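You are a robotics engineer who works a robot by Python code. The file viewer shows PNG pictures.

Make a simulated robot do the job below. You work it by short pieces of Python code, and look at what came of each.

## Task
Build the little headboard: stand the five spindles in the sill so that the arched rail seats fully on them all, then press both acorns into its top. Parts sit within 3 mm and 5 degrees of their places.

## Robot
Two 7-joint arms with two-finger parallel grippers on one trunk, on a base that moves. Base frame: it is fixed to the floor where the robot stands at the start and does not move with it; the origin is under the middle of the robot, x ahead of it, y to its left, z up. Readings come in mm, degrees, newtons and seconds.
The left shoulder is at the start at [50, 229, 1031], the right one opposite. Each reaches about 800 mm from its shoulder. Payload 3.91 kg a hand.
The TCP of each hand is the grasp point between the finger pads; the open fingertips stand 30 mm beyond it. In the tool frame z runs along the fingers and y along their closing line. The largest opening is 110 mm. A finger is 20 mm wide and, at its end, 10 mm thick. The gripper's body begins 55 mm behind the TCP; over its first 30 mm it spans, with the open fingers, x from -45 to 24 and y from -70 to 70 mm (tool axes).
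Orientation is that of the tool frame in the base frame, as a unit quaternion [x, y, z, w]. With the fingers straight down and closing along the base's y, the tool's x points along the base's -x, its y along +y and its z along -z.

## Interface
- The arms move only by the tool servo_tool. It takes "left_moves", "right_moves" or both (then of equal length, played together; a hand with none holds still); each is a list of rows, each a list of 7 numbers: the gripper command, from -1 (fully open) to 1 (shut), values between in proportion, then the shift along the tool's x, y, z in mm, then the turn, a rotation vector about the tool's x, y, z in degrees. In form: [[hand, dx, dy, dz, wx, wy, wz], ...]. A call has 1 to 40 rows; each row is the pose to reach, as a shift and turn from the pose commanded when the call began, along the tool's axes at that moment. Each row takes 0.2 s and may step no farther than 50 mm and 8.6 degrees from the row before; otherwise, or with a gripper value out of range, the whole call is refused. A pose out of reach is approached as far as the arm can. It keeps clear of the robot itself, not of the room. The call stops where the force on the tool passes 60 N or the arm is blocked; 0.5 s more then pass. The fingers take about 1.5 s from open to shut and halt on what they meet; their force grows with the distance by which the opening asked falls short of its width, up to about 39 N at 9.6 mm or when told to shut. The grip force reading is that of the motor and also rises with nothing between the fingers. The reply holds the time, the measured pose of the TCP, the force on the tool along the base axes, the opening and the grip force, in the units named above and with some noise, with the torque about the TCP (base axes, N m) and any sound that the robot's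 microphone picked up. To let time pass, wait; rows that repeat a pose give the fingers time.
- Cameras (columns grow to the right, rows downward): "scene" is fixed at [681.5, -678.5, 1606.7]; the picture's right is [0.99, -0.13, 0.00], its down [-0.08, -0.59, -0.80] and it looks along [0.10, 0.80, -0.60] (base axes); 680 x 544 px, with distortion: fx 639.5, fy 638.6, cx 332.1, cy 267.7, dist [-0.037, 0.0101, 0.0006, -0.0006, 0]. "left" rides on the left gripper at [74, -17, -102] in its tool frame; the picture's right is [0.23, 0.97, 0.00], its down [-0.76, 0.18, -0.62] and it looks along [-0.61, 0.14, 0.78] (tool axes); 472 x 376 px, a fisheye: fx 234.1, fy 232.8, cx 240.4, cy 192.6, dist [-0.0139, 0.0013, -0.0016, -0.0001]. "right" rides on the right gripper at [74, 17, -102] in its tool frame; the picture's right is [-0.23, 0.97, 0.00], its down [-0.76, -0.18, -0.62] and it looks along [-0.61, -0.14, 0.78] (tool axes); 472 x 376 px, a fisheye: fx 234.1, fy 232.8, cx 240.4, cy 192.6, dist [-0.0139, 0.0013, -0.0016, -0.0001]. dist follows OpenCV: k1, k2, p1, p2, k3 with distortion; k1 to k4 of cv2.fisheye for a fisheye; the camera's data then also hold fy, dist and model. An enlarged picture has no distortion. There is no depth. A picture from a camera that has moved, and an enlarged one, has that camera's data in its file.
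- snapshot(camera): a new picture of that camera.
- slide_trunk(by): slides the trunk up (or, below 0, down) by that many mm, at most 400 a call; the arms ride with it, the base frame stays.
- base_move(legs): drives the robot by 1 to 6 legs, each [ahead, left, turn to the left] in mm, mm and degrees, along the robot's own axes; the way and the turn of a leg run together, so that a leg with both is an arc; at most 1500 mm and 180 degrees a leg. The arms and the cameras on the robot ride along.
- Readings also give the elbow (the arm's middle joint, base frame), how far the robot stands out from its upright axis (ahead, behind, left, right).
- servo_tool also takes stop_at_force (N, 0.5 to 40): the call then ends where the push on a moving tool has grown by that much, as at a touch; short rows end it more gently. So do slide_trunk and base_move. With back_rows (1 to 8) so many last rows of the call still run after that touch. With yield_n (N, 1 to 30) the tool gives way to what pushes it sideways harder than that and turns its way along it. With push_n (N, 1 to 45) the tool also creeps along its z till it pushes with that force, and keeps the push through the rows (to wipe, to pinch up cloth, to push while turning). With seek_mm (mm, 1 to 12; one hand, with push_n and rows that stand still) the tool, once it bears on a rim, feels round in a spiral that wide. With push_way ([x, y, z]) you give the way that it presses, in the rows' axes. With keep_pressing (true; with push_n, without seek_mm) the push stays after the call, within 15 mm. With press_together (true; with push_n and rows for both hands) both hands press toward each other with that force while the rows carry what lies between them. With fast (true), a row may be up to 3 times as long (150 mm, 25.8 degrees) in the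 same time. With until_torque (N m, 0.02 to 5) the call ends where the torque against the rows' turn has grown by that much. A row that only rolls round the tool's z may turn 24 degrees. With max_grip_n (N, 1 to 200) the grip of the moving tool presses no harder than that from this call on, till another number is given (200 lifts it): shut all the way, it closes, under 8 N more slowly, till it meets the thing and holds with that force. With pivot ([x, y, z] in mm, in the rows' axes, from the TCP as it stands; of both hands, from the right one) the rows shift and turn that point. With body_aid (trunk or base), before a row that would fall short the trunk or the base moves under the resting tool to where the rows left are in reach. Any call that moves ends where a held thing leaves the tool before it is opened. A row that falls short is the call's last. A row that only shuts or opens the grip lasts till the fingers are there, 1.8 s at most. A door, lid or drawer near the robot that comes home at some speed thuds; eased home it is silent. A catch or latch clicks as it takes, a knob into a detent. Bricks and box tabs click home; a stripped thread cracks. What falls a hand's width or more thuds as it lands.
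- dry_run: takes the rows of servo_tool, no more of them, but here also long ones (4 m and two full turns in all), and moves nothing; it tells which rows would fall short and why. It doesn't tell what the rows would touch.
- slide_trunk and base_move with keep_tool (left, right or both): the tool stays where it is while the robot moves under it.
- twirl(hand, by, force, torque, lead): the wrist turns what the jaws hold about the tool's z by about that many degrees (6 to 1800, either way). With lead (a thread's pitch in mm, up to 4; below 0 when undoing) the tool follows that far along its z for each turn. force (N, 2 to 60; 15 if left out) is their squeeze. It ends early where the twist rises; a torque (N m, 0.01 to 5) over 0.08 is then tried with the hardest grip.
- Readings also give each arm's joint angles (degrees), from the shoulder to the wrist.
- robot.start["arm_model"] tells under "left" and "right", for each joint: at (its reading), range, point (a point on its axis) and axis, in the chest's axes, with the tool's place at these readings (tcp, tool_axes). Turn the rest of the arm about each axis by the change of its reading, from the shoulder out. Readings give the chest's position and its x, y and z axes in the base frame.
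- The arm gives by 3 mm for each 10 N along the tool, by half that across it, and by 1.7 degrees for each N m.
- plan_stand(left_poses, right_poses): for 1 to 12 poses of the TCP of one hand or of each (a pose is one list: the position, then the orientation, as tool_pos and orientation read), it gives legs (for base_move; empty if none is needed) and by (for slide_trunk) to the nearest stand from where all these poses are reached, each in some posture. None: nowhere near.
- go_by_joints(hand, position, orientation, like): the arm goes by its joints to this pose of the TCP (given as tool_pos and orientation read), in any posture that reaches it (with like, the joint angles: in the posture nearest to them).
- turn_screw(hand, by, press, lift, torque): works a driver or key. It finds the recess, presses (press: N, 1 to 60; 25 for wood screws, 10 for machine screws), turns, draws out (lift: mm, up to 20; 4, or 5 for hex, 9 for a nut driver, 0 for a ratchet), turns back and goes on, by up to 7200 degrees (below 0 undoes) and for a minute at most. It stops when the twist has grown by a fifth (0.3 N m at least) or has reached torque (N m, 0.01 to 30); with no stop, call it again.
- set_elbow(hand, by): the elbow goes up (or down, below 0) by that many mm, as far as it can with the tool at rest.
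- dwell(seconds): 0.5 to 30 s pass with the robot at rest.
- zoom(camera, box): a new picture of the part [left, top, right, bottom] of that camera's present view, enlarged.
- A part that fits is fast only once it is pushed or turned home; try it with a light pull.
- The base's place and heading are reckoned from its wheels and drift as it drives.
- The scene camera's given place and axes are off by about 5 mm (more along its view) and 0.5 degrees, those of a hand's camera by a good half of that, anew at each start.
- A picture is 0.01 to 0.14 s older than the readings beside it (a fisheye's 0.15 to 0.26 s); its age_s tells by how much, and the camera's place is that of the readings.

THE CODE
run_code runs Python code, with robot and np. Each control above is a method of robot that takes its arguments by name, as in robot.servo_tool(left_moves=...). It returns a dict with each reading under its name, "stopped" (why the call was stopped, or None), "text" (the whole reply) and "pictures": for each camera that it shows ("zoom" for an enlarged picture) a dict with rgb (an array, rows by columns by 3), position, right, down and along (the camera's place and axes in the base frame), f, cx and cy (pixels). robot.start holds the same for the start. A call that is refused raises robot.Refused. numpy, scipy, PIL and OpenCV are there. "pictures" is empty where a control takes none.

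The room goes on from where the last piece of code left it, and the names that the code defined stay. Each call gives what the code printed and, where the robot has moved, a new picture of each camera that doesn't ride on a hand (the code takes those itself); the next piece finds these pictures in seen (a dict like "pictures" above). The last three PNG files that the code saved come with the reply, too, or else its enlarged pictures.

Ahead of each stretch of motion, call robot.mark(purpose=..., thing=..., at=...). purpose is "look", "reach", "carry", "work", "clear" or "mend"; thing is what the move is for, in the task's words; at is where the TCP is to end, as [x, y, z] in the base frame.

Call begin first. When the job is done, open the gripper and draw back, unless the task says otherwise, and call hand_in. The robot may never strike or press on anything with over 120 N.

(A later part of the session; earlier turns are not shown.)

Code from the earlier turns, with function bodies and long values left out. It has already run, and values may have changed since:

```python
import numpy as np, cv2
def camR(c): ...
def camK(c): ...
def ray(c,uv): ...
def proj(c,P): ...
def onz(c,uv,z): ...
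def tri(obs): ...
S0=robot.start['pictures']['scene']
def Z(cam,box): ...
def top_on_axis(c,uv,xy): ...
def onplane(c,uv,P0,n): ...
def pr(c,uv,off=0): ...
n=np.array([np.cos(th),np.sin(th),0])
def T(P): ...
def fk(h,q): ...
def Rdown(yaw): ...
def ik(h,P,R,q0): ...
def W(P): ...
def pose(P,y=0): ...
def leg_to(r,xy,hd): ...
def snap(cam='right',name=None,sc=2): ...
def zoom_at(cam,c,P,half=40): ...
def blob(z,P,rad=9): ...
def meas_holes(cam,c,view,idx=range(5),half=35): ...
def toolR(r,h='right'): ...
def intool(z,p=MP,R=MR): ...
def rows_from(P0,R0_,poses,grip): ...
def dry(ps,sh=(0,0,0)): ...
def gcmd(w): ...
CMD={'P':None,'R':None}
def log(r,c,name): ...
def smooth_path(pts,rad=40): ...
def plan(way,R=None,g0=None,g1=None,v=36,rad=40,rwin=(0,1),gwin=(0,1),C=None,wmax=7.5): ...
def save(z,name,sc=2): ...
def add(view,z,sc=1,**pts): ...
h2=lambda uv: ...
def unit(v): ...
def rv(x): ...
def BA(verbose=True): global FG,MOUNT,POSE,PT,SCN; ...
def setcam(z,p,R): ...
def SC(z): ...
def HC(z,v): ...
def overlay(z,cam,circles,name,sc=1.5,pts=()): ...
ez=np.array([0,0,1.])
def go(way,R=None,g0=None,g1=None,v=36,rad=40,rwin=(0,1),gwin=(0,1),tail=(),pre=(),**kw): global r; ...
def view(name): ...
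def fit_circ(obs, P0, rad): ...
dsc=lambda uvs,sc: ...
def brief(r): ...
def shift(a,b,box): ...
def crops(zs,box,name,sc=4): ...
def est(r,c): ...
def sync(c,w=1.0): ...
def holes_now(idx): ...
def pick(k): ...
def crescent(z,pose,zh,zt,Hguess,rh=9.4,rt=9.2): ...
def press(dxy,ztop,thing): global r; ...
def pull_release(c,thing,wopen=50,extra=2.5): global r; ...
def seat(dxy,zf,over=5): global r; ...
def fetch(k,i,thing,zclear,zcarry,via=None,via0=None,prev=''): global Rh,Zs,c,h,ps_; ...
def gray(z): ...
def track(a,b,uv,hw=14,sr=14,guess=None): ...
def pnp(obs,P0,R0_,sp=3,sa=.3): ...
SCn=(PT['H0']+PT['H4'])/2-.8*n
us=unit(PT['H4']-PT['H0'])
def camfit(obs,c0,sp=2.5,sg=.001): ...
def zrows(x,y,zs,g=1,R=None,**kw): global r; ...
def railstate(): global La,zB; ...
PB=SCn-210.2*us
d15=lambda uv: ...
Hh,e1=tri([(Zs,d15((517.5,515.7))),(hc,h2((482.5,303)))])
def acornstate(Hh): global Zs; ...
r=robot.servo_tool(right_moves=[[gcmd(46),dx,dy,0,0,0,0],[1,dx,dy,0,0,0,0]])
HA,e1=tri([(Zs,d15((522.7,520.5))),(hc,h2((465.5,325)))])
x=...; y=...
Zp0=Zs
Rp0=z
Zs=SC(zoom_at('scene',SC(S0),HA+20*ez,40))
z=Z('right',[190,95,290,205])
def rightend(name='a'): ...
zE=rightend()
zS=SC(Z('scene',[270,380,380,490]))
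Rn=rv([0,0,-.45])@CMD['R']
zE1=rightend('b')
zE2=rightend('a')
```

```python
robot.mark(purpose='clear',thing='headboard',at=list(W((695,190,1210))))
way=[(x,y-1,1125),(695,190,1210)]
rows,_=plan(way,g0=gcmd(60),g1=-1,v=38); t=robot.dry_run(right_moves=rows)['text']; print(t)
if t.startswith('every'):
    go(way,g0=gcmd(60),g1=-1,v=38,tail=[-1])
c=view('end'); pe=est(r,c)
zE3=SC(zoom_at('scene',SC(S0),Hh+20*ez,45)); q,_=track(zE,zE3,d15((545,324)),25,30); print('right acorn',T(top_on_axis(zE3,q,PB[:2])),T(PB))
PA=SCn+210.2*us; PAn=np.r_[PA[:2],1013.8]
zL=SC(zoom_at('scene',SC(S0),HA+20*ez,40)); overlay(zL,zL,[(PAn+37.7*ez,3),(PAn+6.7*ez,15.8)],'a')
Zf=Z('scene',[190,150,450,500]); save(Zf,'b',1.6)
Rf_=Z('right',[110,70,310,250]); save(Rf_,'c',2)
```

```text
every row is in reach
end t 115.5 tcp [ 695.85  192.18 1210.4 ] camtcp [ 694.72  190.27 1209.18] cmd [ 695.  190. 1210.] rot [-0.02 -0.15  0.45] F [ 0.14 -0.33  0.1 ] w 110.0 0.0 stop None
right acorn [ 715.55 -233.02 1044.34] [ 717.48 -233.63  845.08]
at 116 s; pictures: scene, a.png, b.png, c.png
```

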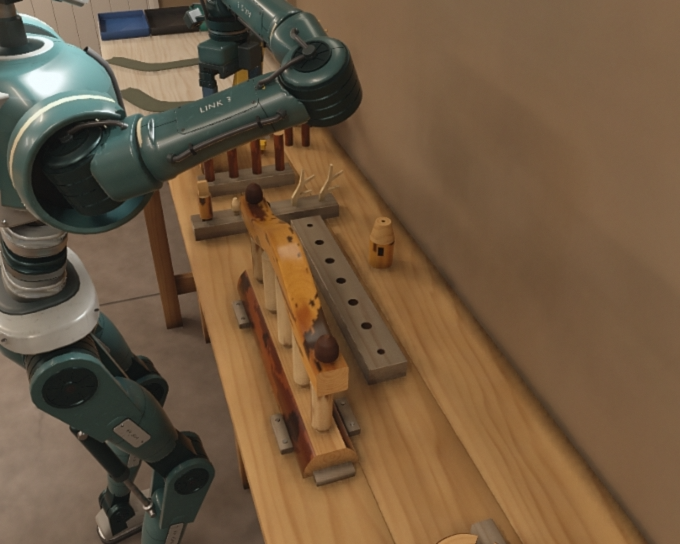

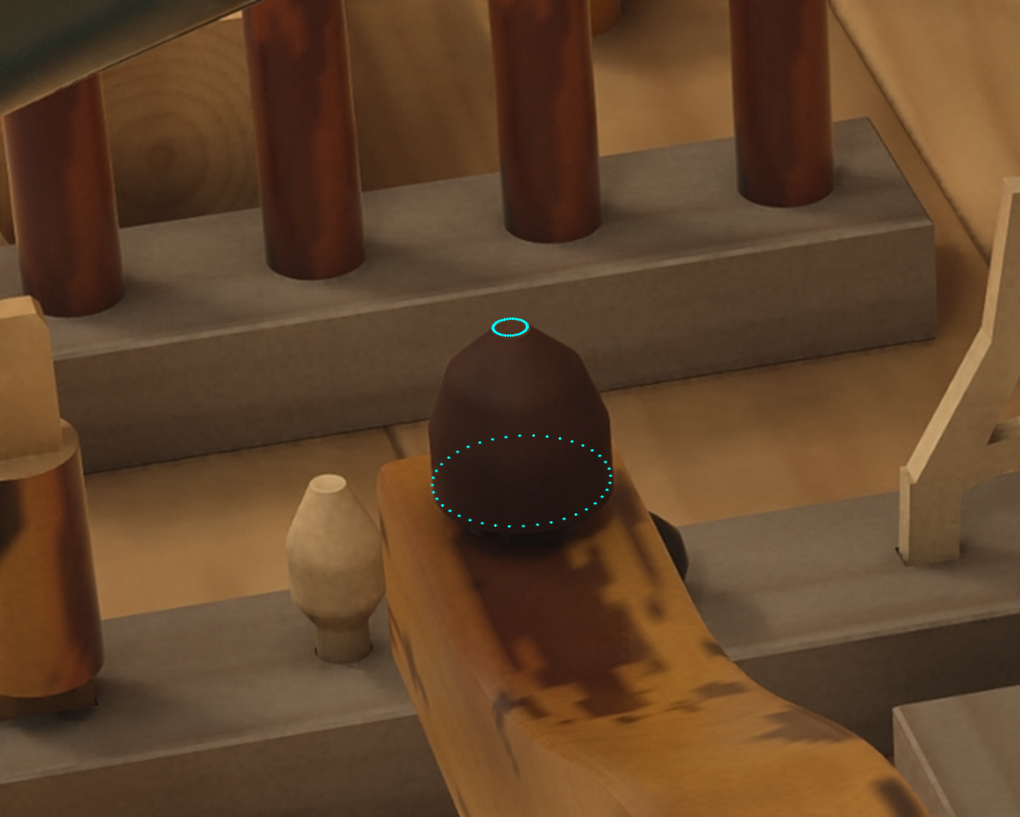

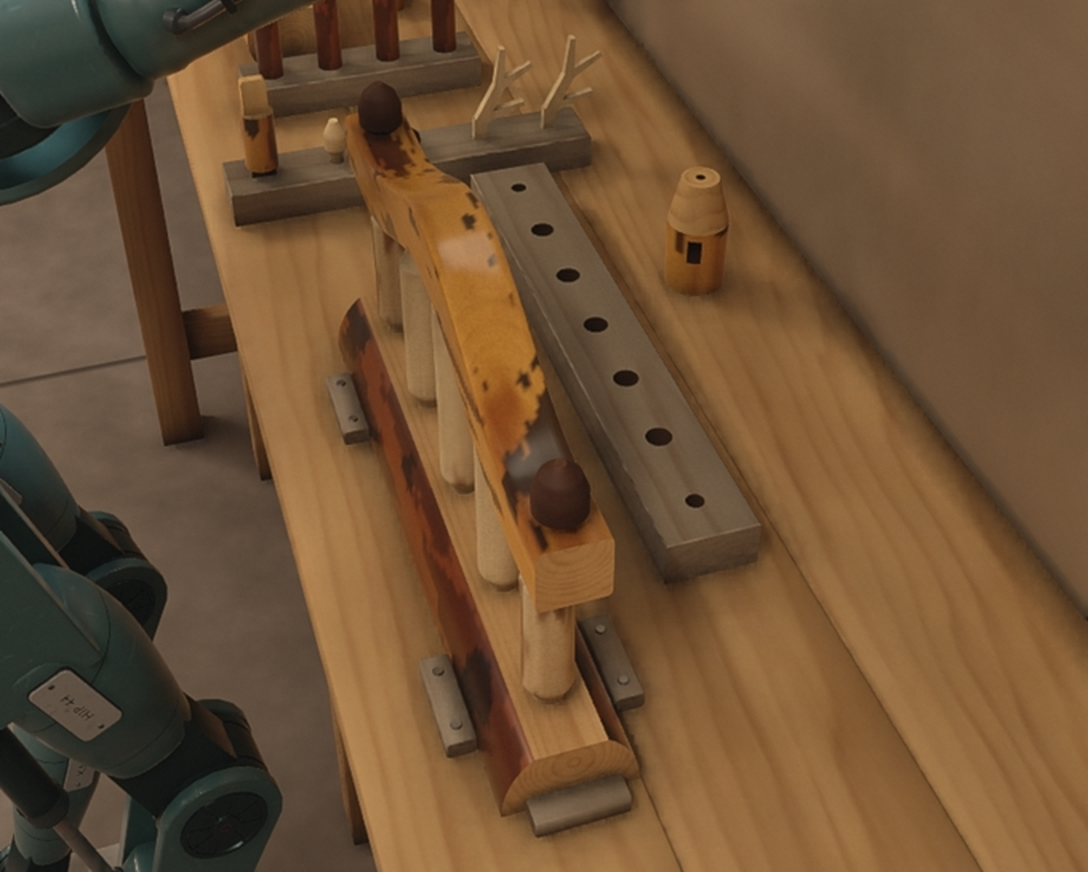

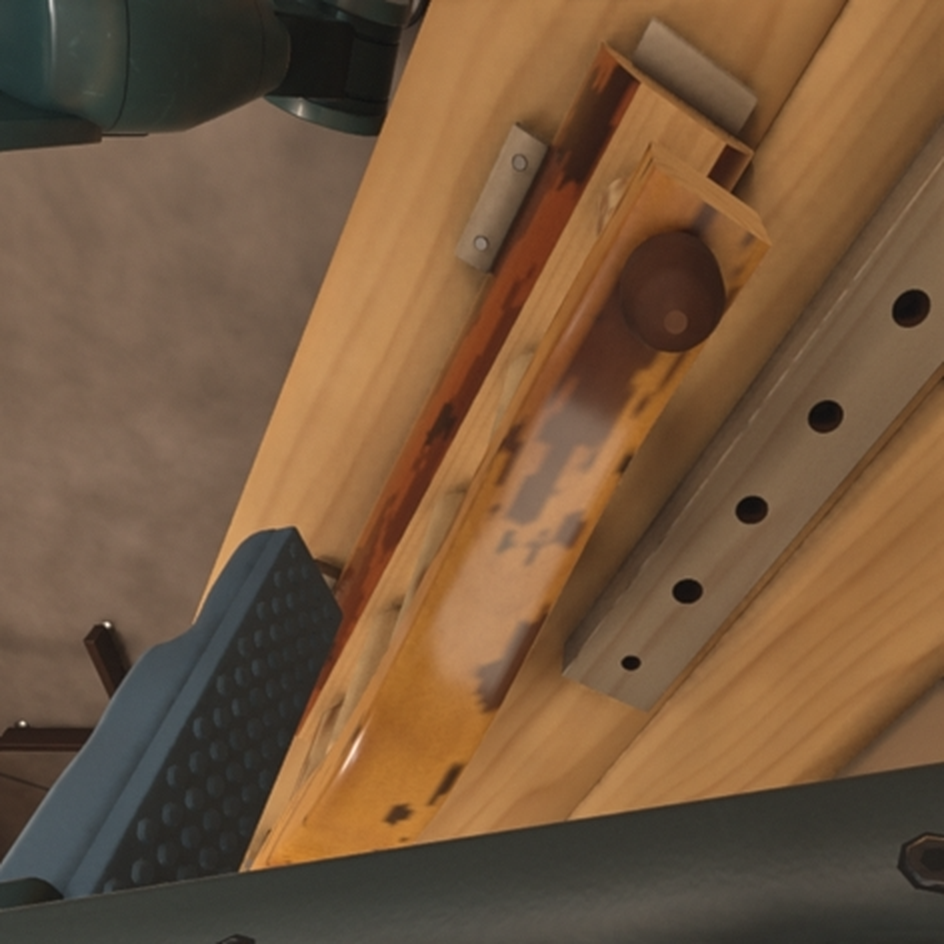

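```python
zE3=rightend('a')
print('rail corner shift px',track(zE2,zE3,d15((705,612)),25,15),d15((705,612)))
print('left acorn',T(tri([(zL,d15((510,327))),(HC(Rf_,pe),h2((676,321)))])[0]),T(PA))
```

```text
rail corner shift px (array([466.12, 408.41]), np.float32(0.9969817)) [469.83 407.83]
left acorn [ 713.78  186.93 1051.34] [713.6  186.75 845.03]
at 116 s; pictures: a.png
```

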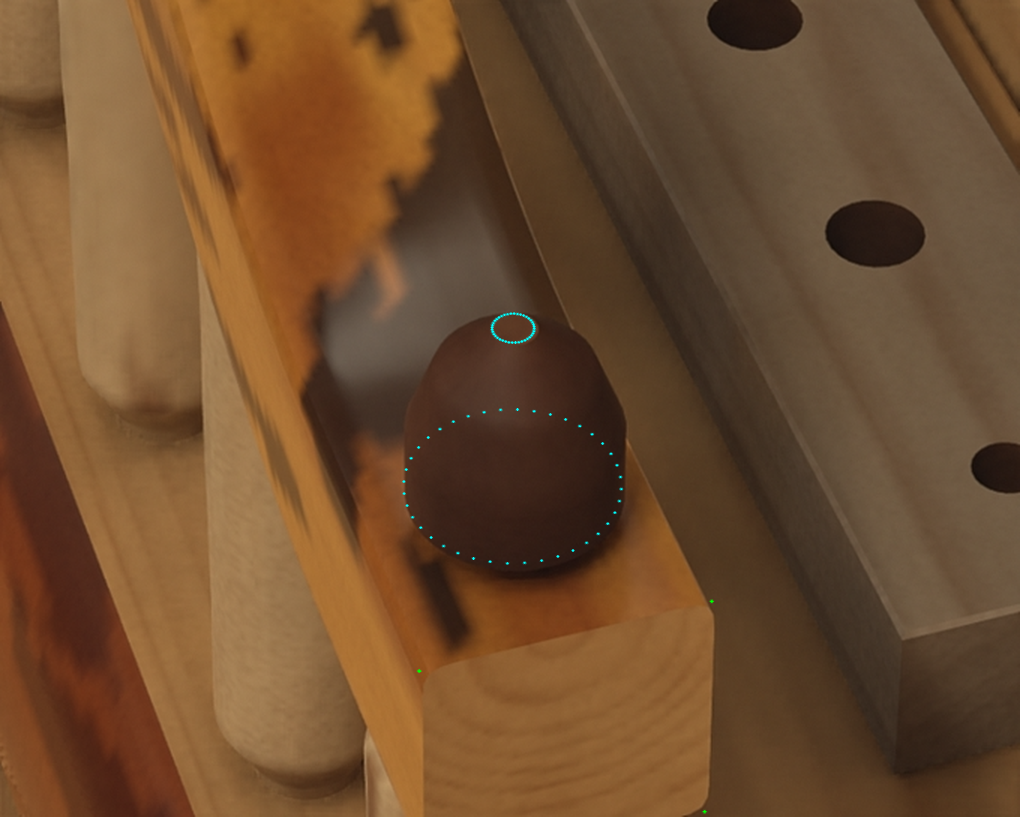

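Request:
hand_in()

```text
Handed in.
```

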